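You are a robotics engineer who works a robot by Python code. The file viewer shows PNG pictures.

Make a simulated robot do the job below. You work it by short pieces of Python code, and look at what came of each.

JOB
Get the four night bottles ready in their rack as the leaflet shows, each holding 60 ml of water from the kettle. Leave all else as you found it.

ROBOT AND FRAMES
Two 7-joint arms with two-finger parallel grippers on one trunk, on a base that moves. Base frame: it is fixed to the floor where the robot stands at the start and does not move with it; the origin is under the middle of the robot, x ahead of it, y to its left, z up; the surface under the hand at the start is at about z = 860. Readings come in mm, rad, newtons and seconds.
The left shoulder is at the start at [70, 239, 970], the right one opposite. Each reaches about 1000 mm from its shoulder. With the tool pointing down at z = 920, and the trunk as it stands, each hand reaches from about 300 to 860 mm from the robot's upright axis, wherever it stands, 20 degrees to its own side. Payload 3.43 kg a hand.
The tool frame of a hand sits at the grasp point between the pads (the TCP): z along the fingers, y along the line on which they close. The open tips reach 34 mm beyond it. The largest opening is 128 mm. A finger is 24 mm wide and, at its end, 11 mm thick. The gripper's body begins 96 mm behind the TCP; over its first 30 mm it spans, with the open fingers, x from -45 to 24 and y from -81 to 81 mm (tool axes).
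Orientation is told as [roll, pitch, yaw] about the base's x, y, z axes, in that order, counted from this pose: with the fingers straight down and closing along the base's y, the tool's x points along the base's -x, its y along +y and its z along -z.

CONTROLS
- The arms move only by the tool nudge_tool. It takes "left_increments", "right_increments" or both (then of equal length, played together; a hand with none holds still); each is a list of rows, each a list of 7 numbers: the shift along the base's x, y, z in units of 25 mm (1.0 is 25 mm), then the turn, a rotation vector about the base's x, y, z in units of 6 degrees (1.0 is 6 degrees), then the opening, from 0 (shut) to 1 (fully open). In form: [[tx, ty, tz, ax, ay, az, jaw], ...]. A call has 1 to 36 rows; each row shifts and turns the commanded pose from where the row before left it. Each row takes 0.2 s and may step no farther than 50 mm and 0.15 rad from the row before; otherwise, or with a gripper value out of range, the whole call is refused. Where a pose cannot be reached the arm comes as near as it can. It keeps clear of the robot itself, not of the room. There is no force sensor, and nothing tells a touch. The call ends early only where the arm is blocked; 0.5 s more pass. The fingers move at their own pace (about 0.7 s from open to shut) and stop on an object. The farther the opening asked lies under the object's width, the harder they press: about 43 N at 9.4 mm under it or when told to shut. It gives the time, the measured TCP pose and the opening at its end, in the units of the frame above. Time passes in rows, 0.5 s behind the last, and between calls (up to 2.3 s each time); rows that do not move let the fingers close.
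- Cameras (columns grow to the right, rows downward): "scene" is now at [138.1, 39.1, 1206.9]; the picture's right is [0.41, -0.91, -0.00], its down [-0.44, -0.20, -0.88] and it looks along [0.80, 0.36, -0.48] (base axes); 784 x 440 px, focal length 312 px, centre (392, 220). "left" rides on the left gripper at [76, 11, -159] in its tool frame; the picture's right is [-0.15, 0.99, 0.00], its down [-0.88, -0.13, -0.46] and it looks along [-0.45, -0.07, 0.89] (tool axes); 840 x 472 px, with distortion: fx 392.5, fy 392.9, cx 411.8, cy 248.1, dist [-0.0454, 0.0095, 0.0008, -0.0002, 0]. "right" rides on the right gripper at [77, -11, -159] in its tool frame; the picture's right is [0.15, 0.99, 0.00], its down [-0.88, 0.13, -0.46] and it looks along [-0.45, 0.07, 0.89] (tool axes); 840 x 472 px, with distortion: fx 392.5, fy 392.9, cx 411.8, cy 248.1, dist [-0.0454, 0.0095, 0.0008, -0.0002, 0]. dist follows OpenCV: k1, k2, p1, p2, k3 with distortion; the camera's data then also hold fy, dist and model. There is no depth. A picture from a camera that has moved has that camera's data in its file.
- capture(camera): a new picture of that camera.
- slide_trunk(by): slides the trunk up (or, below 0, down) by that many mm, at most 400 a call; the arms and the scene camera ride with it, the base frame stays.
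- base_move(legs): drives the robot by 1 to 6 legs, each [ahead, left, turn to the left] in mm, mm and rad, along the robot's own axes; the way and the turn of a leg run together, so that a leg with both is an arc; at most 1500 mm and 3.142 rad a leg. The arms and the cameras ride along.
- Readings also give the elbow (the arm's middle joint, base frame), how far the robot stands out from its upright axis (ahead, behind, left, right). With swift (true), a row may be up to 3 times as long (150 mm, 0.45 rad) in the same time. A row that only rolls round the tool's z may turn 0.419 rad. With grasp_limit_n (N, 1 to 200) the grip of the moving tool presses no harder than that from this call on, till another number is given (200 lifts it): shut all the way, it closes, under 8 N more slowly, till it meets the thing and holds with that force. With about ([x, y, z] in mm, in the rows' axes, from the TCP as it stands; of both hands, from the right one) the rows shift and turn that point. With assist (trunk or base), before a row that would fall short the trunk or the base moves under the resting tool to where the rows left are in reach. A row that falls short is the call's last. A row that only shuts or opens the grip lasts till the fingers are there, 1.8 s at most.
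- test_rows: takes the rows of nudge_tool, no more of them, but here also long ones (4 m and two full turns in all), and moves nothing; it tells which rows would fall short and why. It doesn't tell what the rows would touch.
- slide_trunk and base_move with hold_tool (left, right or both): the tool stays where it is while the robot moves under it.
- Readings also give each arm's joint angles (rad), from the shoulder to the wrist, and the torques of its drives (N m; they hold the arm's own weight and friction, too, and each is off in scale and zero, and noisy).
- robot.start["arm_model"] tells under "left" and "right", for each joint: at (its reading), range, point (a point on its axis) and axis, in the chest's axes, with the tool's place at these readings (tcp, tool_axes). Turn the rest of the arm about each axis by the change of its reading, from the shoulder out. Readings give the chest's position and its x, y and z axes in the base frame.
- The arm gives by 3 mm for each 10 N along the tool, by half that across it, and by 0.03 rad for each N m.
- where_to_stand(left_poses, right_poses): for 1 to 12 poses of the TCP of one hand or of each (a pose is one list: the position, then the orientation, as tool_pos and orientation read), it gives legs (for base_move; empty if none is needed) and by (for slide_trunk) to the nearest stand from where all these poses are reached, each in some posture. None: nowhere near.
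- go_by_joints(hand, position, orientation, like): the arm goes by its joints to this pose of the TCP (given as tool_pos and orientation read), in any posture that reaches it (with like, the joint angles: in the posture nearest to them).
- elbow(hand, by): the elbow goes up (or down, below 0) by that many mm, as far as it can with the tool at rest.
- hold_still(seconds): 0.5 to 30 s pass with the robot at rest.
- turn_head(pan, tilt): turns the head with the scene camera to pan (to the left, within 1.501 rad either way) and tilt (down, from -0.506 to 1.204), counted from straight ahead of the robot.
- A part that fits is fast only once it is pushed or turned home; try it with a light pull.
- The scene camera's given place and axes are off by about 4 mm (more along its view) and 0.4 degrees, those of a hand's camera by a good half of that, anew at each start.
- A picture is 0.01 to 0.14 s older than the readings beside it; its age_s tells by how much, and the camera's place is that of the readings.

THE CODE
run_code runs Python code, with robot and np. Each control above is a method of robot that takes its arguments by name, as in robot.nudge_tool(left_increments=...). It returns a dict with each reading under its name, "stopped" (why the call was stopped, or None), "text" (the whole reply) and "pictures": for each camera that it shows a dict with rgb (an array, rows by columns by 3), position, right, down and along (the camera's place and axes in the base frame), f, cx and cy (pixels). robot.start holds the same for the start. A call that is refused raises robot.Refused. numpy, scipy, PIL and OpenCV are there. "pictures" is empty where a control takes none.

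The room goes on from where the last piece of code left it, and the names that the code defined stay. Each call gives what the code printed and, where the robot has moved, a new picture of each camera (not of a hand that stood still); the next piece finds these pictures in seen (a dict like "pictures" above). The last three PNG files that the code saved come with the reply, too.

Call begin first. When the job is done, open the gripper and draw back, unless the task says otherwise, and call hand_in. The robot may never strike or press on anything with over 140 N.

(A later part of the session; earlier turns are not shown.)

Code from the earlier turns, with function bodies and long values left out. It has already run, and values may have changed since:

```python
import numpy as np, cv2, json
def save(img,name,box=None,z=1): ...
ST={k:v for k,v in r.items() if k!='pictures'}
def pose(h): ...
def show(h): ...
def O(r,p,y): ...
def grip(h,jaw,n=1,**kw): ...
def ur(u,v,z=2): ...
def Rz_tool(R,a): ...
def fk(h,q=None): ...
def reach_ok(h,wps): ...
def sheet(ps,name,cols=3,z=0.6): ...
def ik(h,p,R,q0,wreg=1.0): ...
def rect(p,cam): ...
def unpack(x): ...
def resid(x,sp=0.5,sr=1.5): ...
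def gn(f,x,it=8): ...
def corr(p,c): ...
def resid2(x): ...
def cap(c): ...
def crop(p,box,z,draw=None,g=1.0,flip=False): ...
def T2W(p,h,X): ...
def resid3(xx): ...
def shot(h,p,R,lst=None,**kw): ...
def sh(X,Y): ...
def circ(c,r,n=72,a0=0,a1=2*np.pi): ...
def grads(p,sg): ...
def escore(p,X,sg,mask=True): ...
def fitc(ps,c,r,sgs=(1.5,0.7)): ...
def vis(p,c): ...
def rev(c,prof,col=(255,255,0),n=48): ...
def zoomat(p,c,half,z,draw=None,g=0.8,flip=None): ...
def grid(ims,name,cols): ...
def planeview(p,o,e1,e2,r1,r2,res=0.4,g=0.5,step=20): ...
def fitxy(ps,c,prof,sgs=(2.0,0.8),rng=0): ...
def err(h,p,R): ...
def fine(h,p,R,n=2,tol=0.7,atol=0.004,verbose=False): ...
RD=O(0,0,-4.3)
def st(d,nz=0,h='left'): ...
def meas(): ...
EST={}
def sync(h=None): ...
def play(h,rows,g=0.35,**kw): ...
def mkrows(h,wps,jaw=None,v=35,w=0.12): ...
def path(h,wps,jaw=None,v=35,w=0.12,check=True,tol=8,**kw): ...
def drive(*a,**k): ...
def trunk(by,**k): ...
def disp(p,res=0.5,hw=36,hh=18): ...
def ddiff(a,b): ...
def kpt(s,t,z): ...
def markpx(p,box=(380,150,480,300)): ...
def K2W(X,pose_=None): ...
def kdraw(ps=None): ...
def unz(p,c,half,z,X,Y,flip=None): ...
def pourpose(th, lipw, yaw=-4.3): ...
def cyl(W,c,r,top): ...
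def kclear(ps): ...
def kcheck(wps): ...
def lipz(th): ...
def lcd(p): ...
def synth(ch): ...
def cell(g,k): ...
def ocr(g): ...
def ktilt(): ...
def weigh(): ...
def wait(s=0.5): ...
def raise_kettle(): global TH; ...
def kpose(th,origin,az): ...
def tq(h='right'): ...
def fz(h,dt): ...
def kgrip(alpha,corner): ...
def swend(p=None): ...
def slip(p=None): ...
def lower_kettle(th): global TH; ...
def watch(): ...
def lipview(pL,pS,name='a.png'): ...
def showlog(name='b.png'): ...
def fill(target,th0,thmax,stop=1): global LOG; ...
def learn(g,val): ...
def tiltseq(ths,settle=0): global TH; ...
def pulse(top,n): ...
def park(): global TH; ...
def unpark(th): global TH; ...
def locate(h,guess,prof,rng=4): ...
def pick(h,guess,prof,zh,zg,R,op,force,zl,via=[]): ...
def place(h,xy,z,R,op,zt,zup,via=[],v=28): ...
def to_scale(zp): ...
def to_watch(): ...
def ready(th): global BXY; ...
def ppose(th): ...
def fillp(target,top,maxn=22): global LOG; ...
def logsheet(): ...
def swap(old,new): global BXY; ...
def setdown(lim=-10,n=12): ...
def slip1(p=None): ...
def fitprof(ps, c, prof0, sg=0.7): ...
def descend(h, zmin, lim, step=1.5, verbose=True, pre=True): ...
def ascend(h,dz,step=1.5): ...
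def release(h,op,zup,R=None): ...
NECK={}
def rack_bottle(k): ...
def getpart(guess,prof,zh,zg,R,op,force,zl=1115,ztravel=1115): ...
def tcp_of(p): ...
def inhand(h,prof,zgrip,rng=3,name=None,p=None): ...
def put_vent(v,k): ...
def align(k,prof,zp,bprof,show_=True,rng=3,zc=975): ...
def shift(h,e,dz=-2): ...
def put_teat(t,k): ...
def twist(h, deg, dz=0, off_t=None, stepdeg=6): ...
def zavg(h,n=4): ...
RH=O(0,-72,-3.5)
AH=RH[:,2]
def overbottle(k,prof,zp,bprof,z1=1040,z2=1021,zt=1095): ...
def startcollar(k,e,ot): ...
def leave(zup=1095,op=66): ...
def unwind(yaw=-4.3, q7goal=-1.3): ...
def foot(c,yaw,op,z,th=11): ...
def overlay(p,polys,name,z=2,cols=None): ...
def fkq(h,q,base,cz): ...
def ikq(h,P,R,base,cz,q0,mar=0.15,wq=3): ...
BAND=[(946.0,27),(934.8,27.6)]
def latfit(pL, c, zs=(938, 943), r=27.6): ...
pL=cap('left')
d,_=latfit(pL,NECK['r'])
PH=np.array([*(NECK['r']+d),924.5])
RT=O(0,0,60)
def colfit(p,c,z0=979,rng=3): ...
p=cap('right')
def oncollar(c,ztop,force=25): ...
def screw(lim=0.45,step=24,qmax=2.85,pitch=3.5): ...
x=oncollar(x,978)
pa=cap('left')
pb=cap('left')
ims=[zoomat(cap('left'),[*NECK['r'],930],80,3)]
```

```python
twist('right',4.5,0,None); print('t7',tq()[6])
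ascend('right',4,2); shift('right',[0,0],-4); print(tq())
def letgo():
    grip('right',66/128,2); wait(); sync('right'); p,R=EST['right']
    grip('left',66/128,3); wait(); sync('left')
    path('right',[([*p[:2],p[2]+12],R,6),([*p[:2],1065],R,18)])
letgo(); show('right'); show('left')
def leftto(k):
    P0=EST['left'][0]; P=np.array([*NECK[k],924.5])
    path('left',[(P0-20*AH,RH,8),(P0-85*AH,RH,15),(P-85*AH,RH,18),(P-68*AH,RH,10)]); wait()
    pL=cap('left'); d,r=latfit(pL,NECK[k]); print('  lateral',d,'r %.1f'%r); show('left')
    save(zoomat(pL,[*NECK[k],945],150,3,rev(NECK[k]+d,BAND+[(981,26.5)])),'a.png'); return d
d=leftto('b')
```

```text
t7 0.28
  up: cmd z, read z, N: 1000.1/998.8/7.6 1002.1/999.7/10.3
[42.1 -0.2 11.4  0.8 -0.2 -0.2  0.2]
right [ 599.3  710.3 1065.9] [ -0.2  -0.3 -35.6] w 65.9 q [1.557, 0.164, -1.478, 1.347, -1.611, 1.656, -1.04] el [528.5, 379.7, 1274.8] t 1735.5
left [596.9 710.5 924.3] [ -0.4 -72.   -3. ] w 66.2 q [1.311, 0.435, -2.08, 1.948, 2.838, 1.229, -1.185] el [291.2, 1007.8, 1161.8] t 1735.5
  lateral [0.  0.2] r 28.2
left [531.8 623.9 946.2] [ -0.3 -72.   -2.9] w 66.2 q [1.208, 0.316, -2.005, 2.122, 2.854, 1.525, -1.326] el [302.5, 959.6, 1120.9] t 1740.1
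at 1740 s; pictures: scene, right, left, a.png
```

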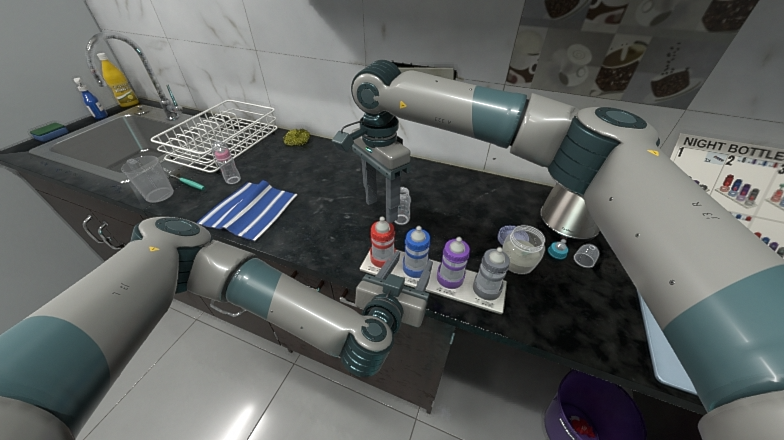

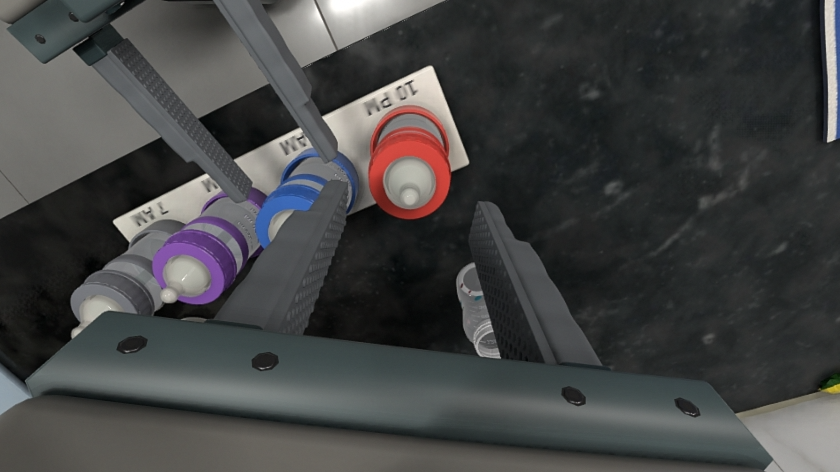

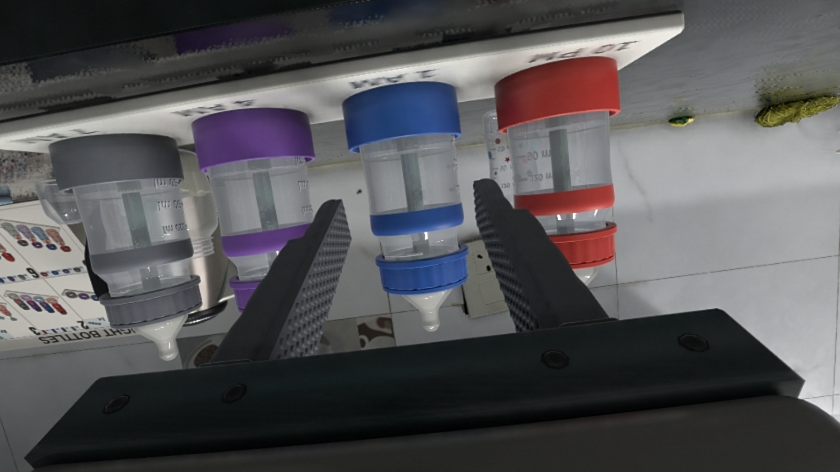

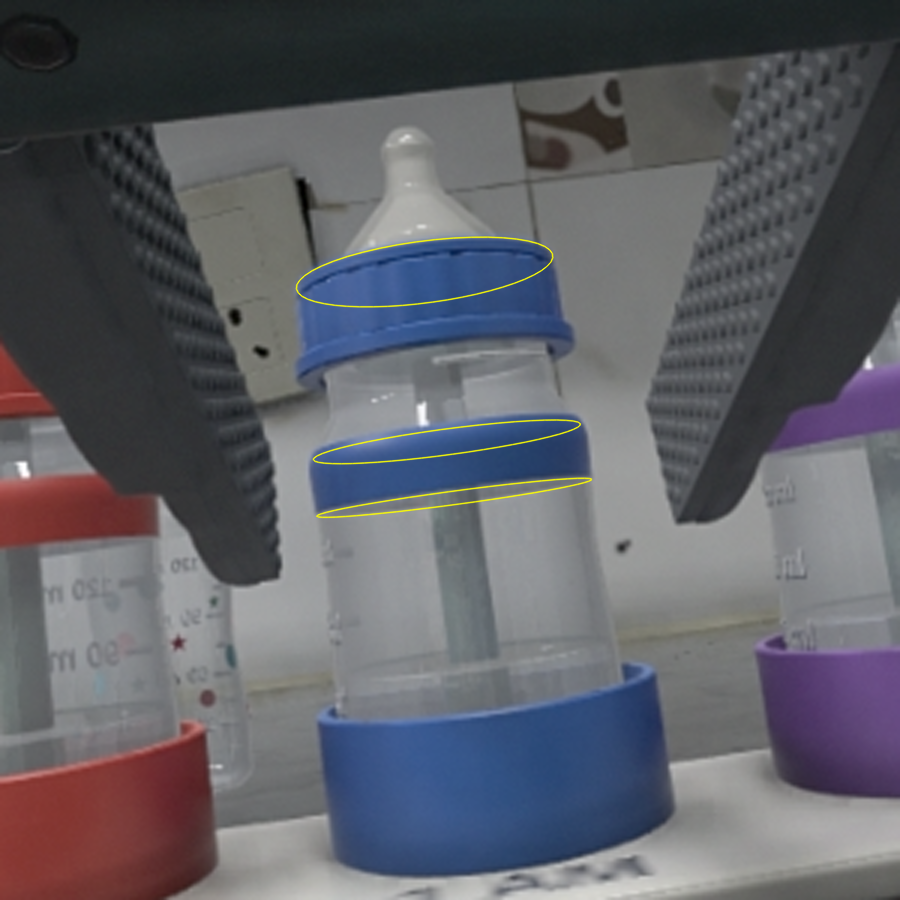

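```python
def holdscrew(k,d,ztop=981):
    PH=np.array([*(NECK[k]+d),924.5])
    path('left',[(PH-50*AH,RH,8),(PH,RH,10)]); wait()
    grip('left',0,1,grasp_limit_n=30); wait(); show('left')
    path('right',[([*NECK[k],1070],None,20)]); unwind(62,-2.7)
    R=EST['right'][1]; path('right',[([*NECK[k],1060],O(0,0,62),15)]); wait(); show('right')
    p=cap('right'); x=colfit(p,NECK[k],ztop); print('  collar',x)
    x=oncollar(x,ztop); pa=cap('left')
    tot,tight=screw(); pb=cap('left')
    grid([zoomat(p,[*NECK[k],935],130,3) for p in(pa,pb)],'a.png',2)
    return x,tot,tight
print(holdscrew('b',d)); show('right')
```

```text
left [595.3 623.3 923.8] [  0.6 -71.8  -4.1] w 54.4 q [1.152, 0.297, -1.895, 1.909, 2.864, 1.33, -1.382] el [299.9, 949.4, 1100.7] t 1744.9
right [ 593.   621.  1059.1] [ 0.2  0.  62.1] w 65.9 q [1.536, 0.384, -1.475, 1.607, -1.6, 1.651, -2.704] el [535.3, 287.9, 1272.3] t 1749.8
  collar [595.6 623.2]
  collar [596.1 622.2] tcp [ 596.   624.5 1002.2] e [-0.6 -1.9]
  w 52.0 [37.6 -0.1 11.   1.3 -0.1 -0.1 -0. ]
  24: z1001.4 t7 0.08 t1 38.0 | 48: z1001.2 t7 0.07 t1 37.2 | 72: z1000.0 t7 0.15 t1 36.4 | 96: z999.8 t7 0.07 t1 37.6 | 120: z998.6 t7 0.08 t1 37.2 | 144: z998.4 t7 0.10 t1 37.4 | 168: z998.1 t7 0.07 t1 37.2 | 192: z997.1 t7 0.11 t1 36.7 | 216: z996.8 t7 0.02 t1 37.8 | 240: z997.8 t7 0.02 t1 37.9 | 264: z997.5 t7 0.16 t1 36.4 | 288: z997.0 t7 0.10 t1 35.1 | 312: z996.8 t7 0.60 t1 34.3
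(array([596.1, 622.2]), 312, np.True_)
right [594.2 622.9 996.8] [  0.2  -0.1 111.1] w 52.0 q [1.293, 0.351, -1.274, 1.59, -1.833, 1.768, 2.677] el [526.6, 294.7, 1179.3] t 1773.0
at 1773 s; pictures: scene, right, left, a.png
```

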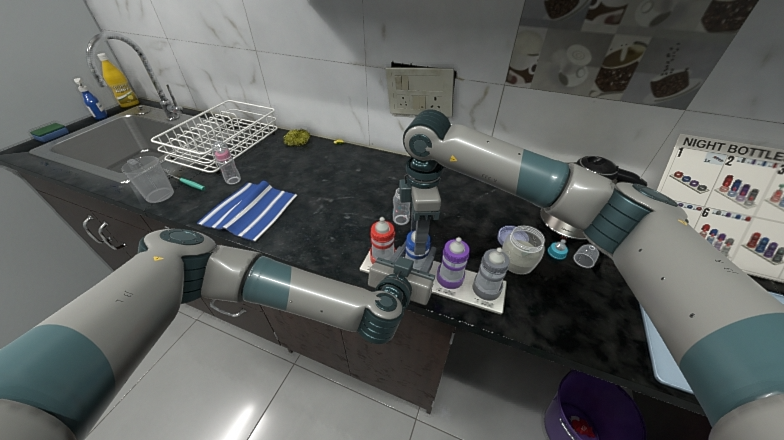

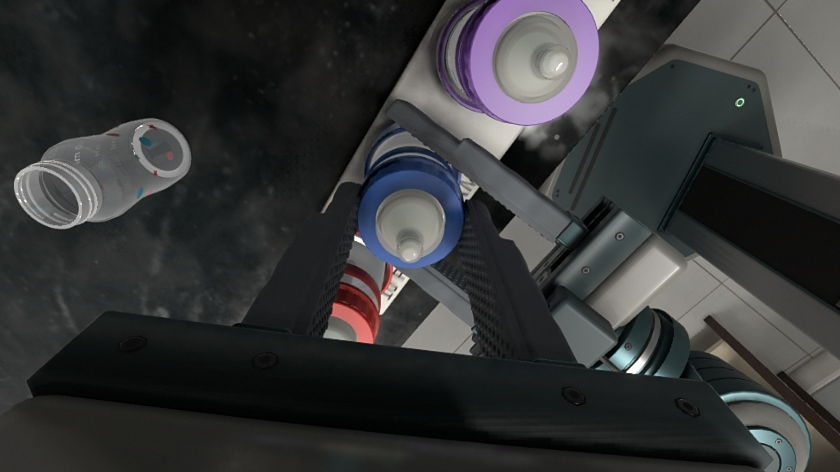

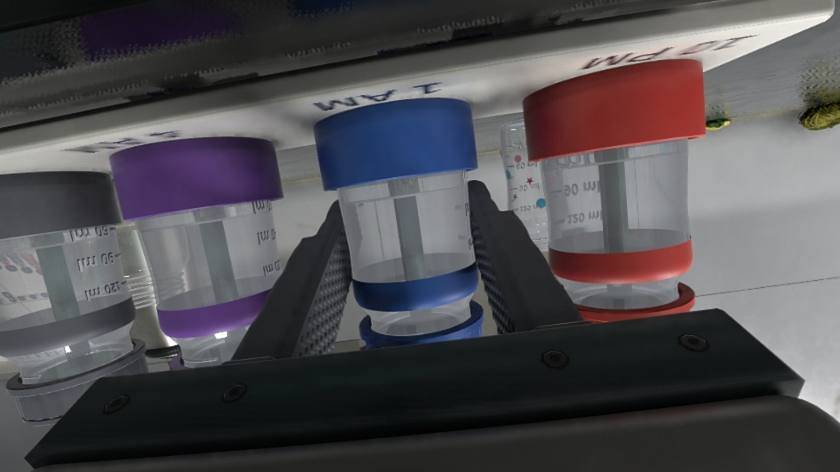

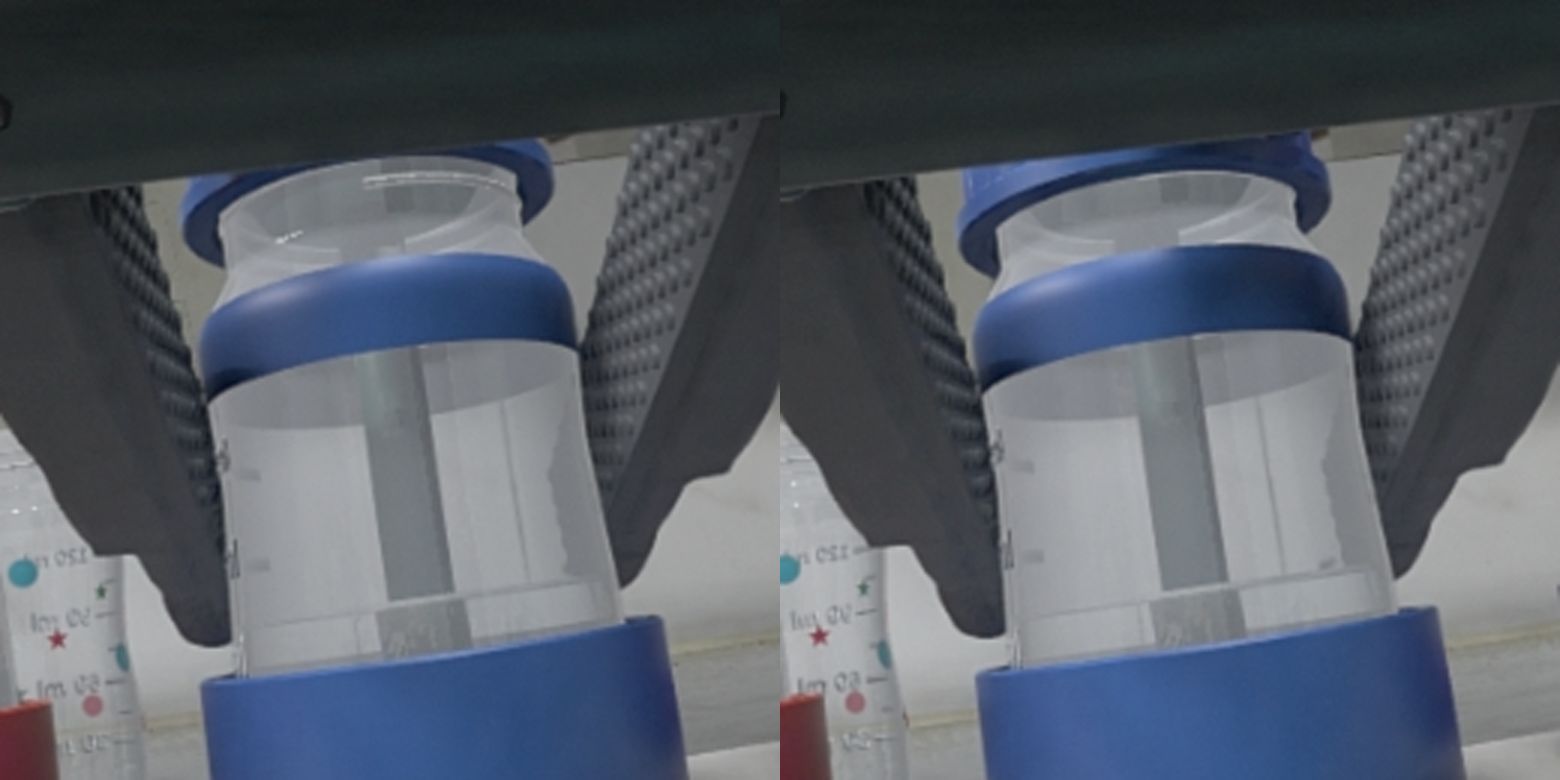

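```python
def snug(k,nmax=5):
    grip('left',0,1,grasp_limit_n=45); grip('right',0,1,grasp_limit_n=38); wait(); log=['start %.2f'%tq()[6]]; ok=False
    for i in range(nmax):
        if ST['right_joint angles'][6]>2.92: break
        twist('right',-3.5,0,None); T=tq(); log.append('yaw %.1f t7 %.2f'%(np.degrees(ST['right_orientation'][2]),T[6]))
        if abs(T[6])>1.15: ok=True; break
    print('  '+' | '.join(log)); save(zoomat(cap('left'),[*NECK[k],935],130,3),'b.png')
    twist('right',min(4.5,3.4*max(0,T[6]-0.1)) if log[1:] else 1,0,None); print('  eased to',tq()[6]); return ok
print(snug('b')); show('right')
```

```text
start 0.51 | yaw 107.8 t7 0.55 | yaw 105.2 t7 1.10 | yaw 101.6 t7 0.94 | yaw 97.8 t7 0.81 | yaw 94.0 t7 0.62
  eased to 0.18
False
right [593.9 623.8 998.1] [ 0.2  0.3 94.5] w 51.8 q [1.278, 0.342, -1.25, 1.583, -1.848, 1.791, 2.958] el [522.0, 297.3, 1172.7] t 1778.4
at 1778 s; pictures: scene, right, b.png
```

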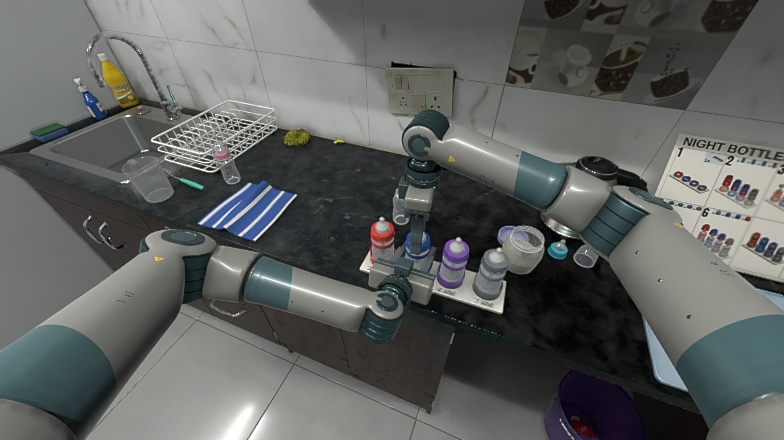

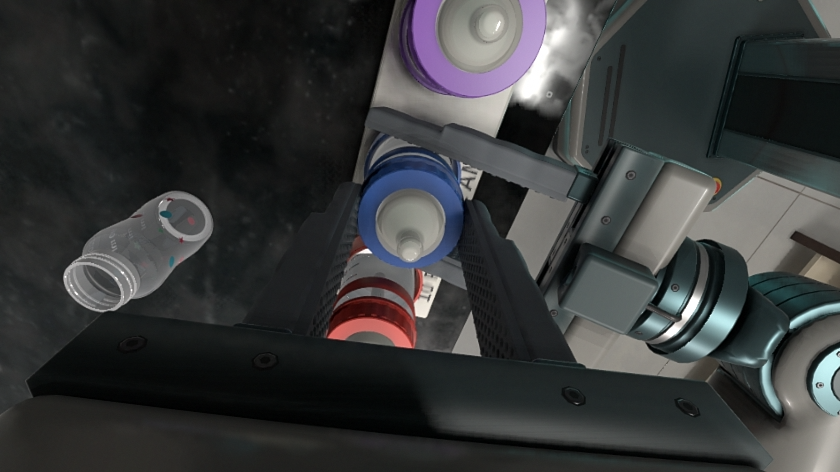

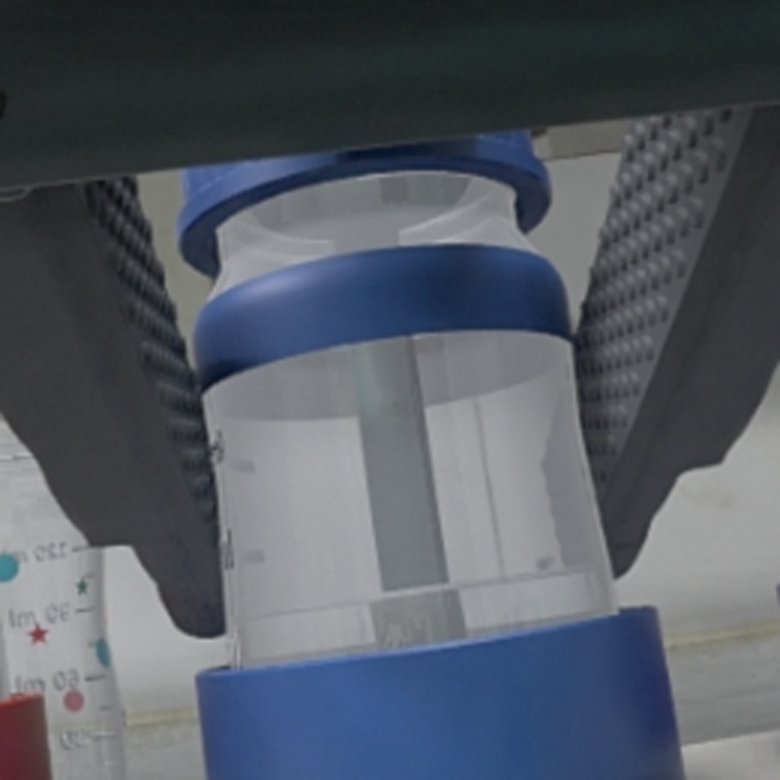

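```python
grip('right',66/128,2); wait(); sync('right')
twist('right',120,0,None,stepdeg=16); wait()
p=cap('right'); t,_=tcp_of(p); x=colfit(p,NECK['b'],978); R=EST['right'][1]; e=x+0.8*R[:2,1]-t[:2]; print(x,t,e)
shift('right',e*0.8,999.0-0.5*(t[2]+EST['right'][0][2]))
grip('left',0,1,grasp_limit_n=55); grip('right',0,1,grasp_limit_n=55); wait(); print(ST['left_grip_width'],ST['right_grip_width'],tq())
ims=[zoomat(cap('right'),[*x,970],60,4)]
for i in range(6):
    twist('right',-2,0,None); T=tq(); print(i,'yaw %.1f'%np.degrees(ST['right_orientation'][2]),'t7 %.2f'%T[6],ST['left_grip_width'],ST['right_grip_width'])
    ims.append(zoomat(cap('right'),[*x,970],60,4))
    if abs(T[6])>1.2: break
twist('right',min(5,3.4*max(0,T[6]-0.1)),0,None); print('eased',tq()[6])
grid(ims,'a.png',4)
```

```text
[593.7 622.3] [595.2 622.6 996.9] [-1.  -0.9]
53.7 52.2 [37.6 -0.3 10.8  1.4 -0.1  0.1 -0. ]
0 yaw -146.6 t7 0.49 53.7 52.2
1 yaw -147.7 t7 0.96 53.7 52.2
2 yaw -150.1 t7 0.94 53.7 52.2
3 yaw -152.2 t7 0.79 53.7 51.8
4 yaw -154.6 t7 0.66 53.7 51.7
5 yaw -155.7 t7 0.98 53.7 51.7
eased 0.27
at 1789 s; pictures: scene, right, a.png
```

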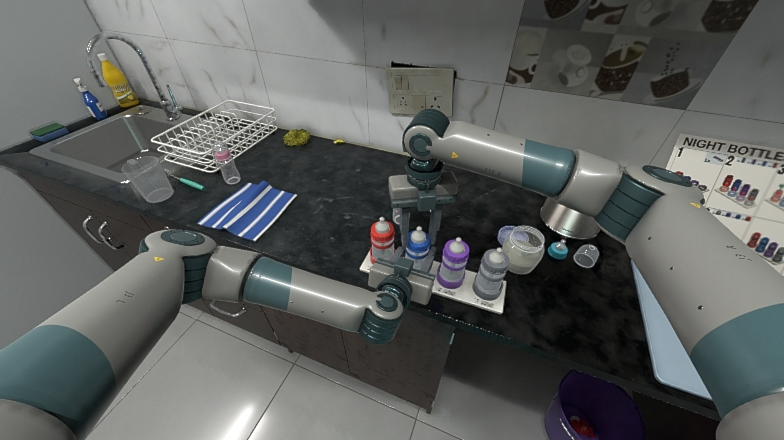

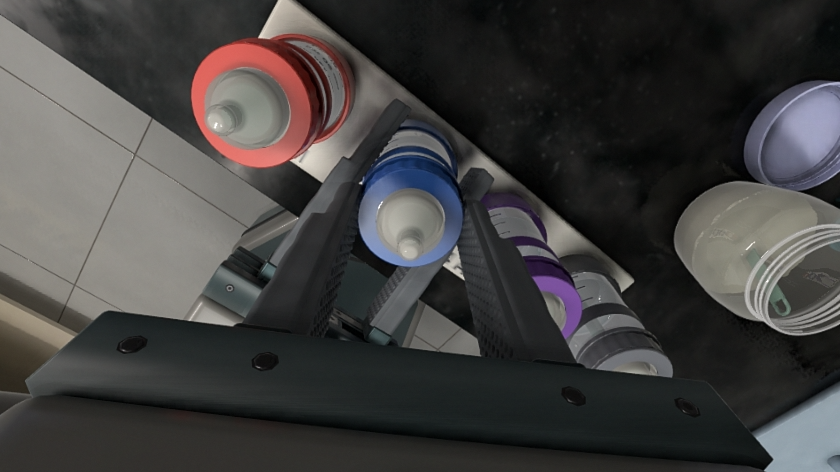

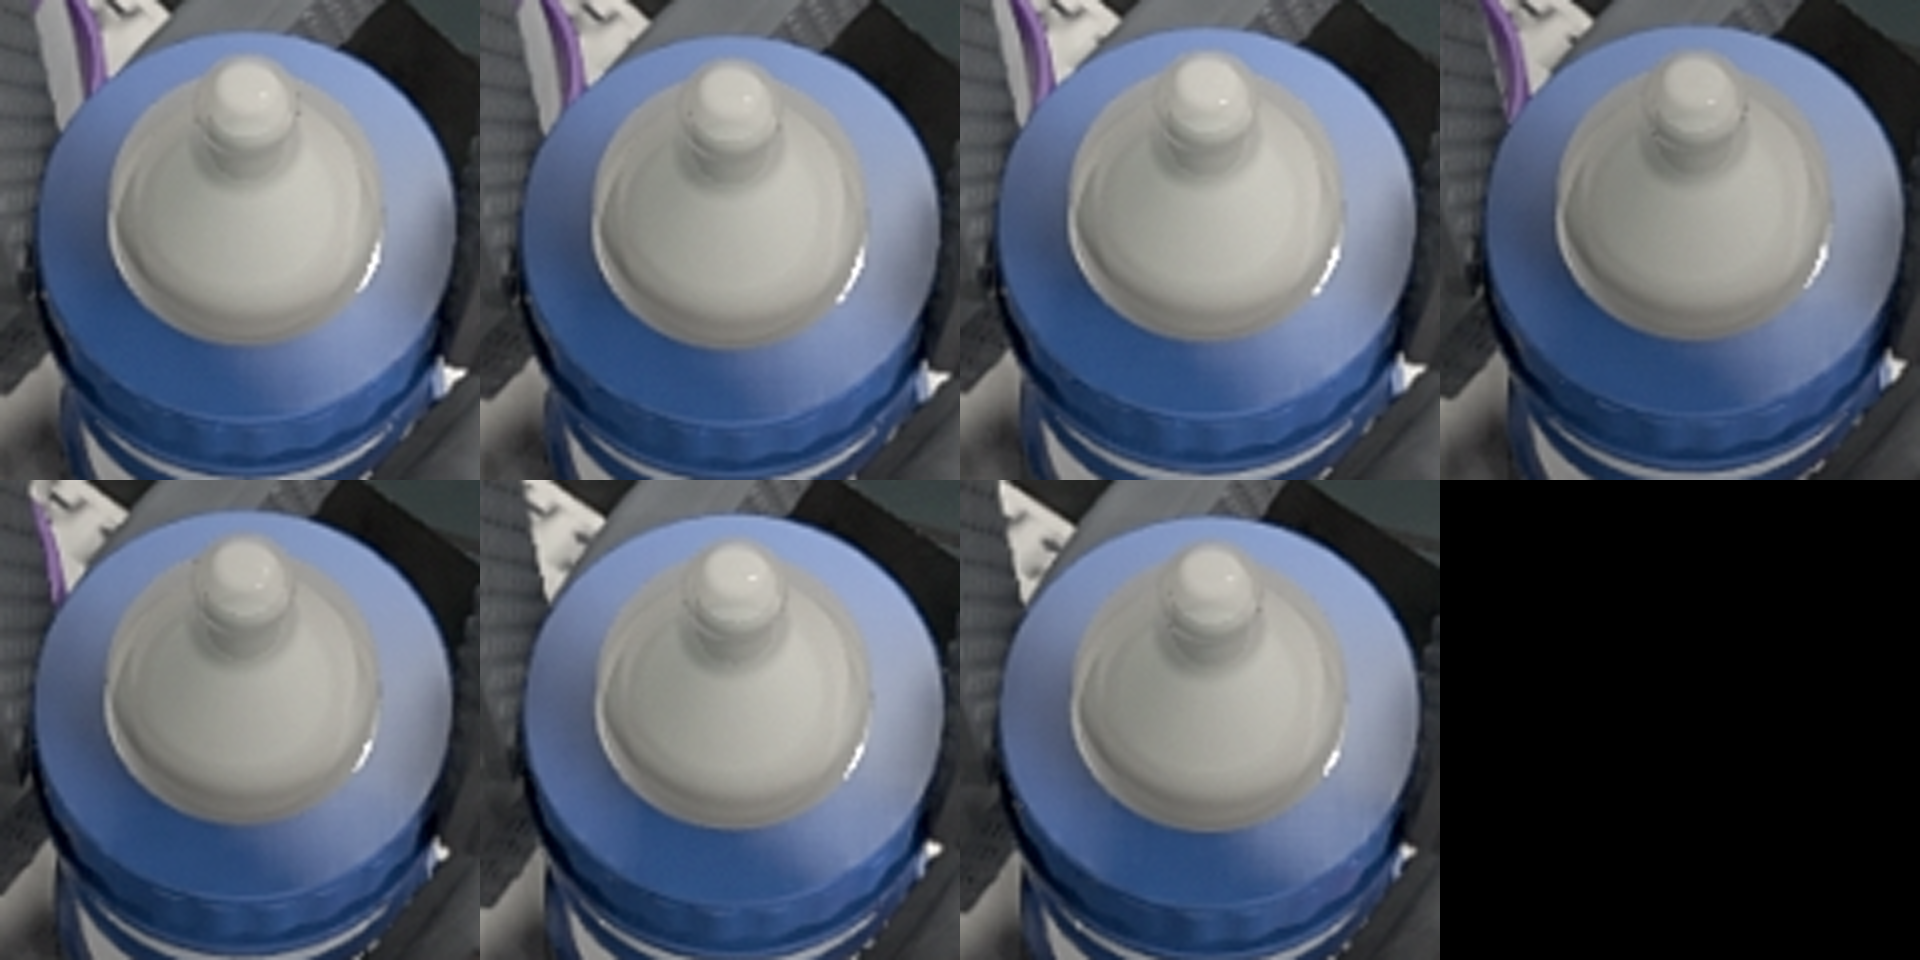

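```python
ascend('right',4,2); shift('right',[0,0],-4)
letgo(); unwind(0,-1.5); show('right')
d=leftto('p')
```

```text
up: cmd z, read z, N: 1000.4/999.8/3.1 1002.4/1001.8/10.0
right [ 593.1  622.7 1065.1] [ 0.3  0.3 -0.1] w 65.7 q [1.506, 0.375, -1.412, 1.602, -1.625, 1.702, -1.625] el [536.3, 287.2, 1260.7] t 1799.1
  lateral [0.  0.3] r 28.2
left [523.4 534.7 948.4] [  0.7 -71.8  -4.4] w 65.9 q [0.925, 0.169, -1.728, 2.044, 2.77, 1.564, -1.651] el [275.7, 882.6, 1020.7] t 1803.9
at 1804 s; pictures: scene, right, left, a.png
```

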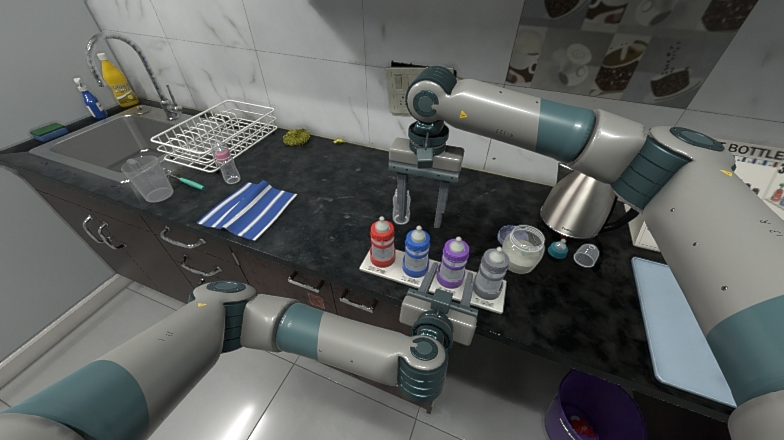

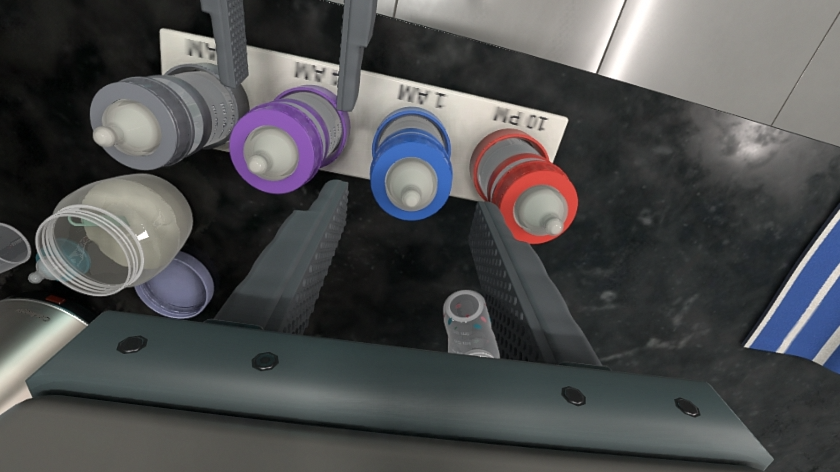

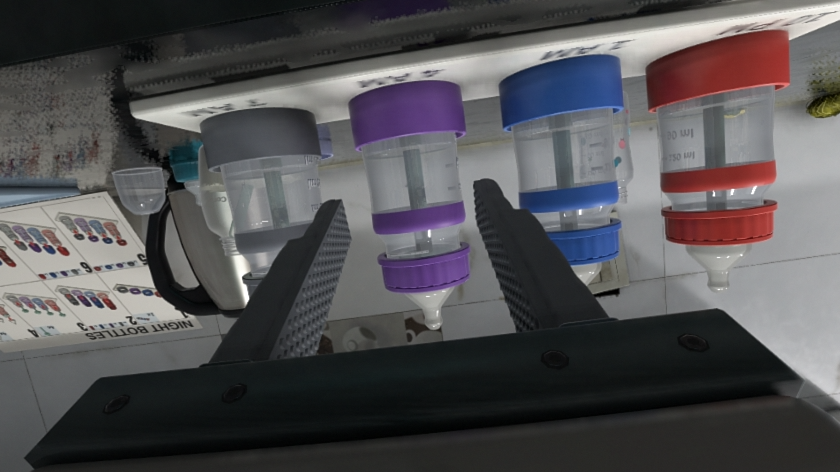

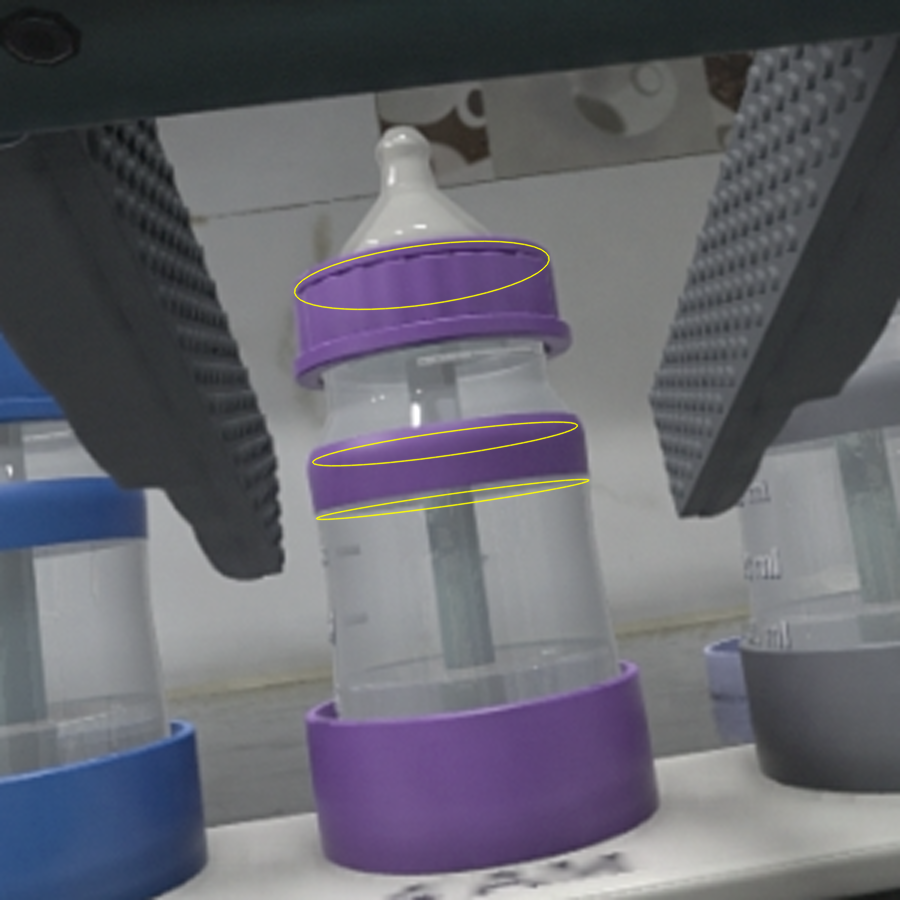

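```python
def regrip(k,back=150,force=25,ztop=978):
    twist('right',min(5,3.4*max(0,tq()[6]-0.1))+0.1,0,None)
    grip('right',66/128,2); wait(); sync('right')
    twist('right',back,0,None,stepdeg=16); wait()
    p=cap('right'); t,_=tcp_of(p); x=colfit(p,NECK[k],ztop); R=EST['right'][1]; e=x+0.8*R[:2,1]-t[:2]; print('  regrip',x,t,e)
    if np.abs(e).max()>3.5: raise RuntimeError('off')
    shift('right',e*0.8,ztop+21-0.5*(t[2]+EST['right'][0][2]))
    grip('right',0,1,grasp_limit_n=force); wait(); return x
def snug2(k,n=6):
    grip('left',0,1,grasp_limit_n=45); grip('right',0,1,grasp_limit_n=45); wait(); log=[]
    for i in range(n):
        twist('right',-3,0,None); T=tq(); log.append('yaw %.1f t7 %.2f w %.1f'%(np.degrees(ST['right_orientation'][2]),T[6],ST['right_grip_width']))
        if abs(T[6])>1.15: break
    print('  '+' | '.join(log)); save(zoomat(cap('left'),[*NECK[k],935],130,3),'b.png')
    twist('right',min(5,3.4*max(0,T[6]-0.1))+0.1,0,None); print('  eased to',tq()[6])
x,tot,tight=holdscrew('p',d+[0,1.0])
x=regrip('p')
if not tight: print(screw(step=12))
snug2('p')
```

```text
left [588.4 532.1 923. ] [  0.1 -72.1  -3.8] w 55.2 q [0.953, 0.141, -1.703, 1.833, 2.803, 1.381, -1.599] el [293.4, 877.2, 1027.9] t 1808.9
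right [ 589.3  530.9 1059.9] [-0.1  0.  62.2] w 65.7 q [1.484, 0.585, -1.4, 1.801, -1.62, 1.705, -2.721] el [527.7, 201.2, 1253.5] t 1813.3
  collar [589.  533.3]
  collar [589.3 533.7] tcp [ 589.7  535.  1002. ] e [-1.2 -1. ]
  w 52.0 [34.5  1.7 10.6  1.1 -0.2  0.4 -0.1]
  24: z1001.4 t7 0.18 t1 36.4 | 48: z1001.1 t7 0.15 t1 34.1 | 72: z1000.8 t7 0.10 t1 32.3 | 96: z1000.8 t7 0.09 t1 34.9 | 120: z1000.4 t7 0.04 t1 33.0 | 144: z998.7 t7 0.00 t1 34.3 | 168: z998.8 t7 0.02 t1 33.8 | 192: z998.5 t7 0.08 t1 33.8 | 216: z999.5 t7 0.10 t1 34.9 | 240: z999.3 t7 0.08 t1 33.4 | 264: z998.6 t7 0.00 t1 33.7 | 288: z998.3 t7 0.11 t1 32.9 | 312: z997.1 t7 0.37 t1 32.2
  regrip [587.5 531.9] [588.4 533.5 996.5] [-0.1 -1.6]
  12: z999.4 t7 0.53 t1 33.5
(12, np.True_)
  yaw -112.2 t7 0.86 w 52.6 | yaw -115.4 t7 0.60 w 52.0 | yaw -117.9 t7 1.05 w 51.7 | yaw -120.5 t7 1.28 w 51.7
  eased to 0.14
at 1849 s; pictures: scene, right, left, a.png, b.png
```

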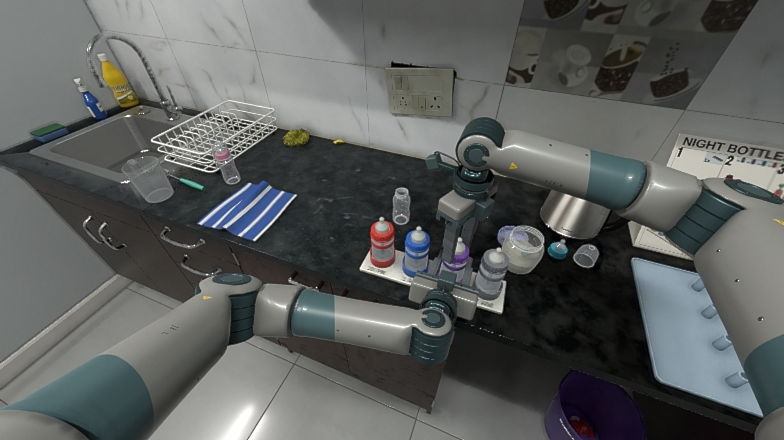

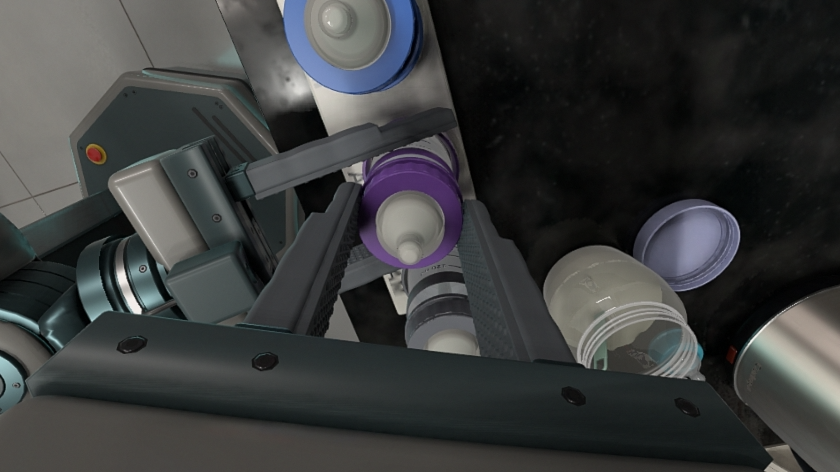

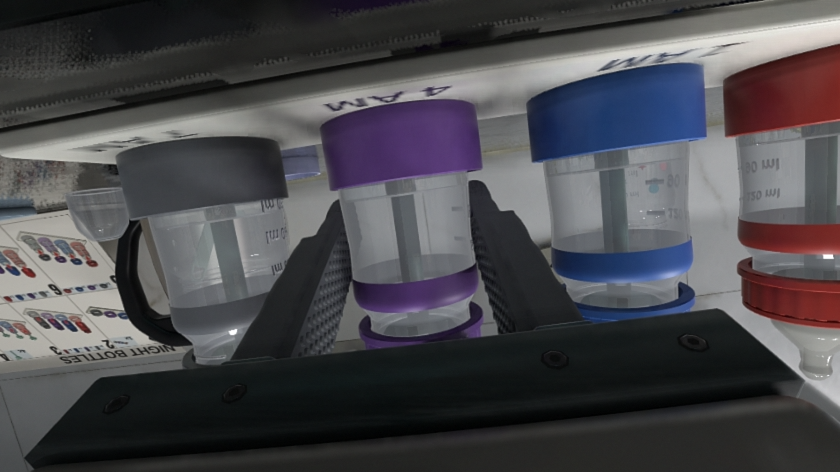

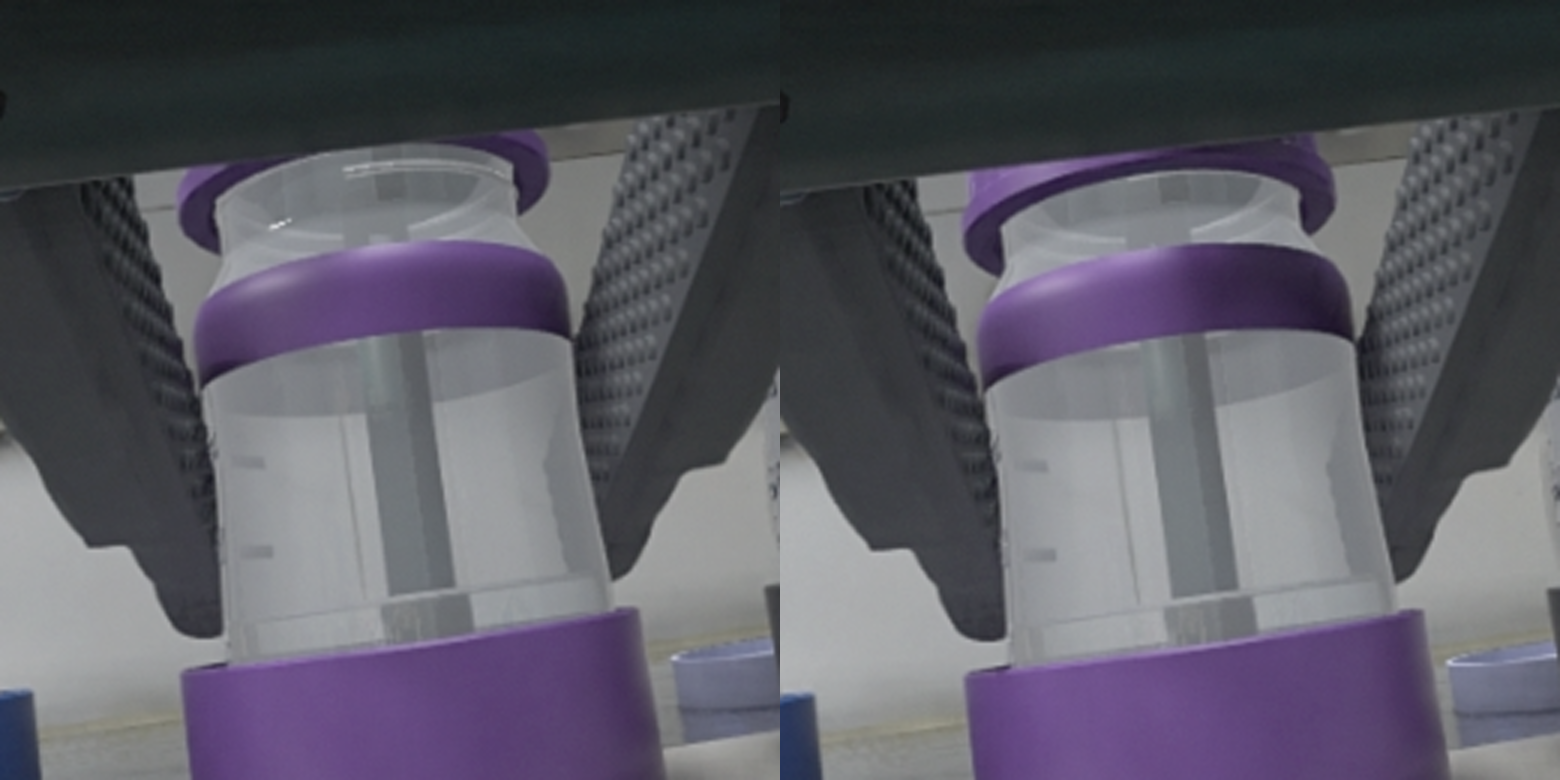

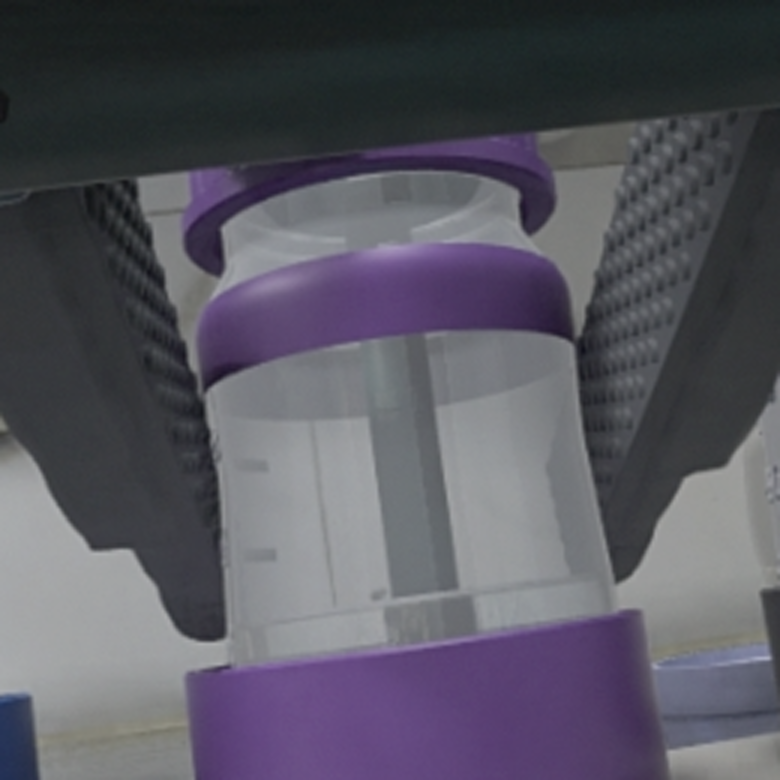

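```python
ascend('right',4,2); shift('right',[0,0],-4)
letgo(); unwind(0,-1.5); show('right')
d=leftto('g')
```

```text
up: cmd z, read z, N: 1001.2/998.2/4.7 1003.2/999.2/7.4
right [ 587.5  531.3 1066. ] [-0.2  0.1 -0.2] w 65.8 q [1.491, 0.579, -1.391, 1.796, -1.607, 1.721, -1.63] el [529.2, 200.6, 1259.6] t 1857.8
  lateral [-0.  -0.3] r 28.3
left [519.6 452.  946.3] [ -0.9 -72.1  -2.8] w 65.6 q [0.74, -0.005, -1.593, 1.913, 2.663, 1.543, -1.827] el [255.2, 800.5, 962.6] t 1862.5
at 1863 s; pictures: scene, right, left, a.png
```

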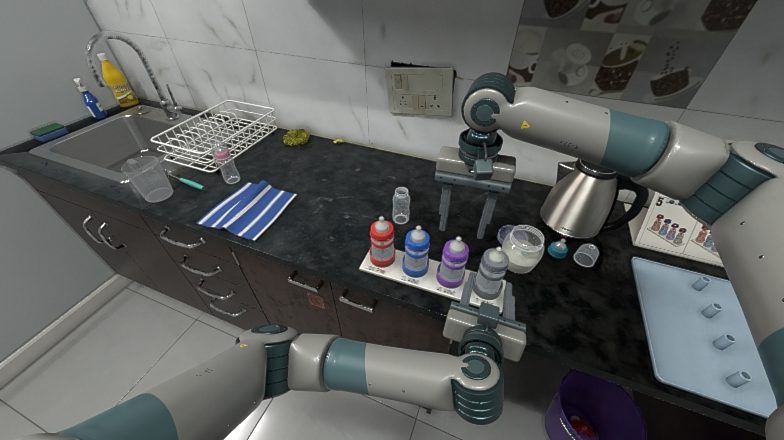

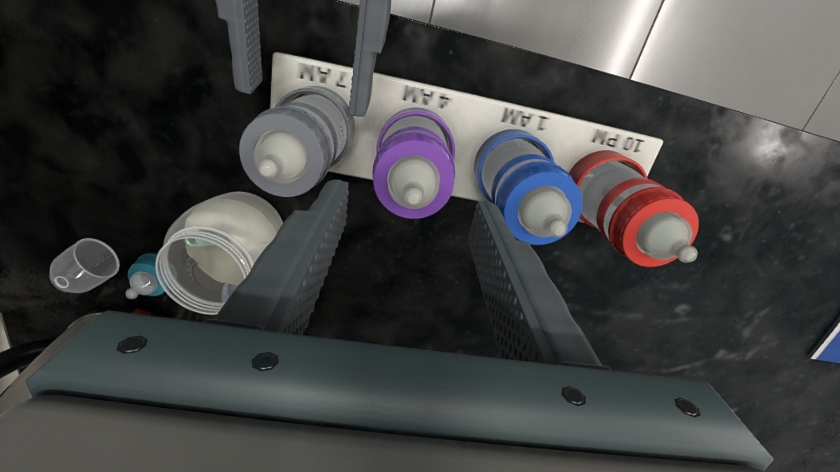

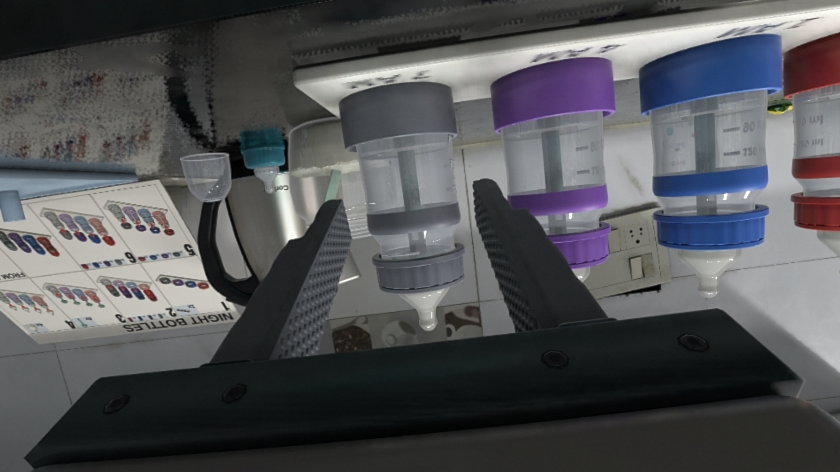

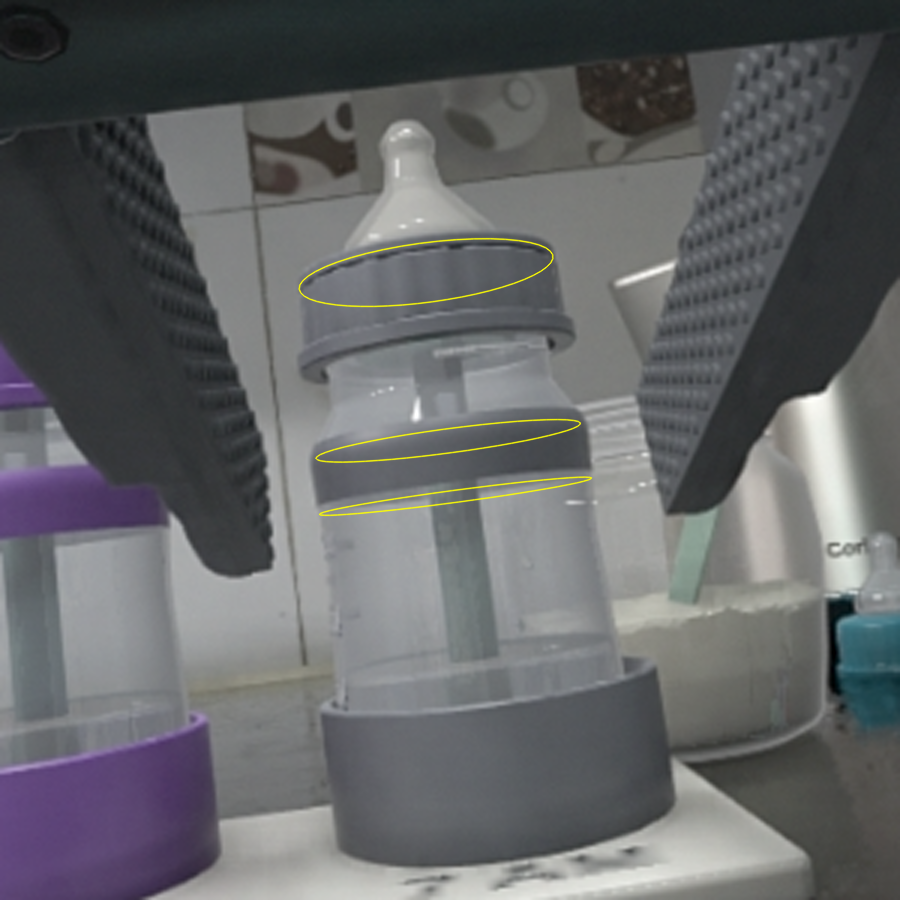

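```python
x,tot,tight=holdscrew('g',d+[-1,0])
x=regrip('g')
if not tight: print(screw(step=12))
snug2('g')
```

```text
left [582.5 446.4 924.5] [ -1.1 -72.   -2.2] w 54.3 q [0.771, -0.042, -1.548, 1.705, 2.7, 1.377, -1.78] el [265.3, 787.3, 974.3] t 1867.3
right [ 582.   449.9 1061. ] [ 0.2  0.1 61.9] w 65.8 q [1.47, 0.775, -1.379, 1.93, -1.599, 1.709, -2.777] el [504.8, 118.5, 1252.7] t 1872.1
  collar [583.8 447.9]
  collar [584.8 447.3] tcp [ 583.5  448.7 1002.7] e [ 0.6 -1. ]
  w 52.7 [32.9  1.5 11.6  1.3  0.  -0.1  0. ]
  24: z1001.3 t7 0.03 t1 31.0 | 48: z1001.0 t7 0.05 t1 30.6 | 72: z1000.4 t7 0.01 t1 31.1 | 96: z1000.2 t7 0.02 t1 30.8 | 120: z999.9 t7 0.09 t1 28.4 | 144: z1000.5 t7 0.08 t1 29.3 | 168: z1000.2 t7 0.04 t1 28.8 | 192: z1000.0 t7 0.14 t1 29.1 | 216: z998.6 t7 0.10 t1 28.9 | 240: z998.3 t7 0.12 t1 28.3 | 264: z998.6 t7 0.07 t1 27.6 | 288: z998.4 t7 0.17 t1 27.3 | 312: z998.4 t7 0.51 t1 28.0
  regrip [581.6 447.3] [582.9 448.  996. ] [-0.6 -0.8]
  yaw -100.3 t7 0.74 w 51.7 | yaw -102.6 t7 0.82 w 51.7 | yaw -105.5 t7 0.93 w 51.7 | yaw -108.2 t7 1.09 w 51.7 | yaw -111.6 t7 1.12 w 51.7 | yaw -114.1 t7 1.16 w 51.7
  eased to 0.26
at 1909 s; pictures: scene, right, left, a.png, b.png
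```

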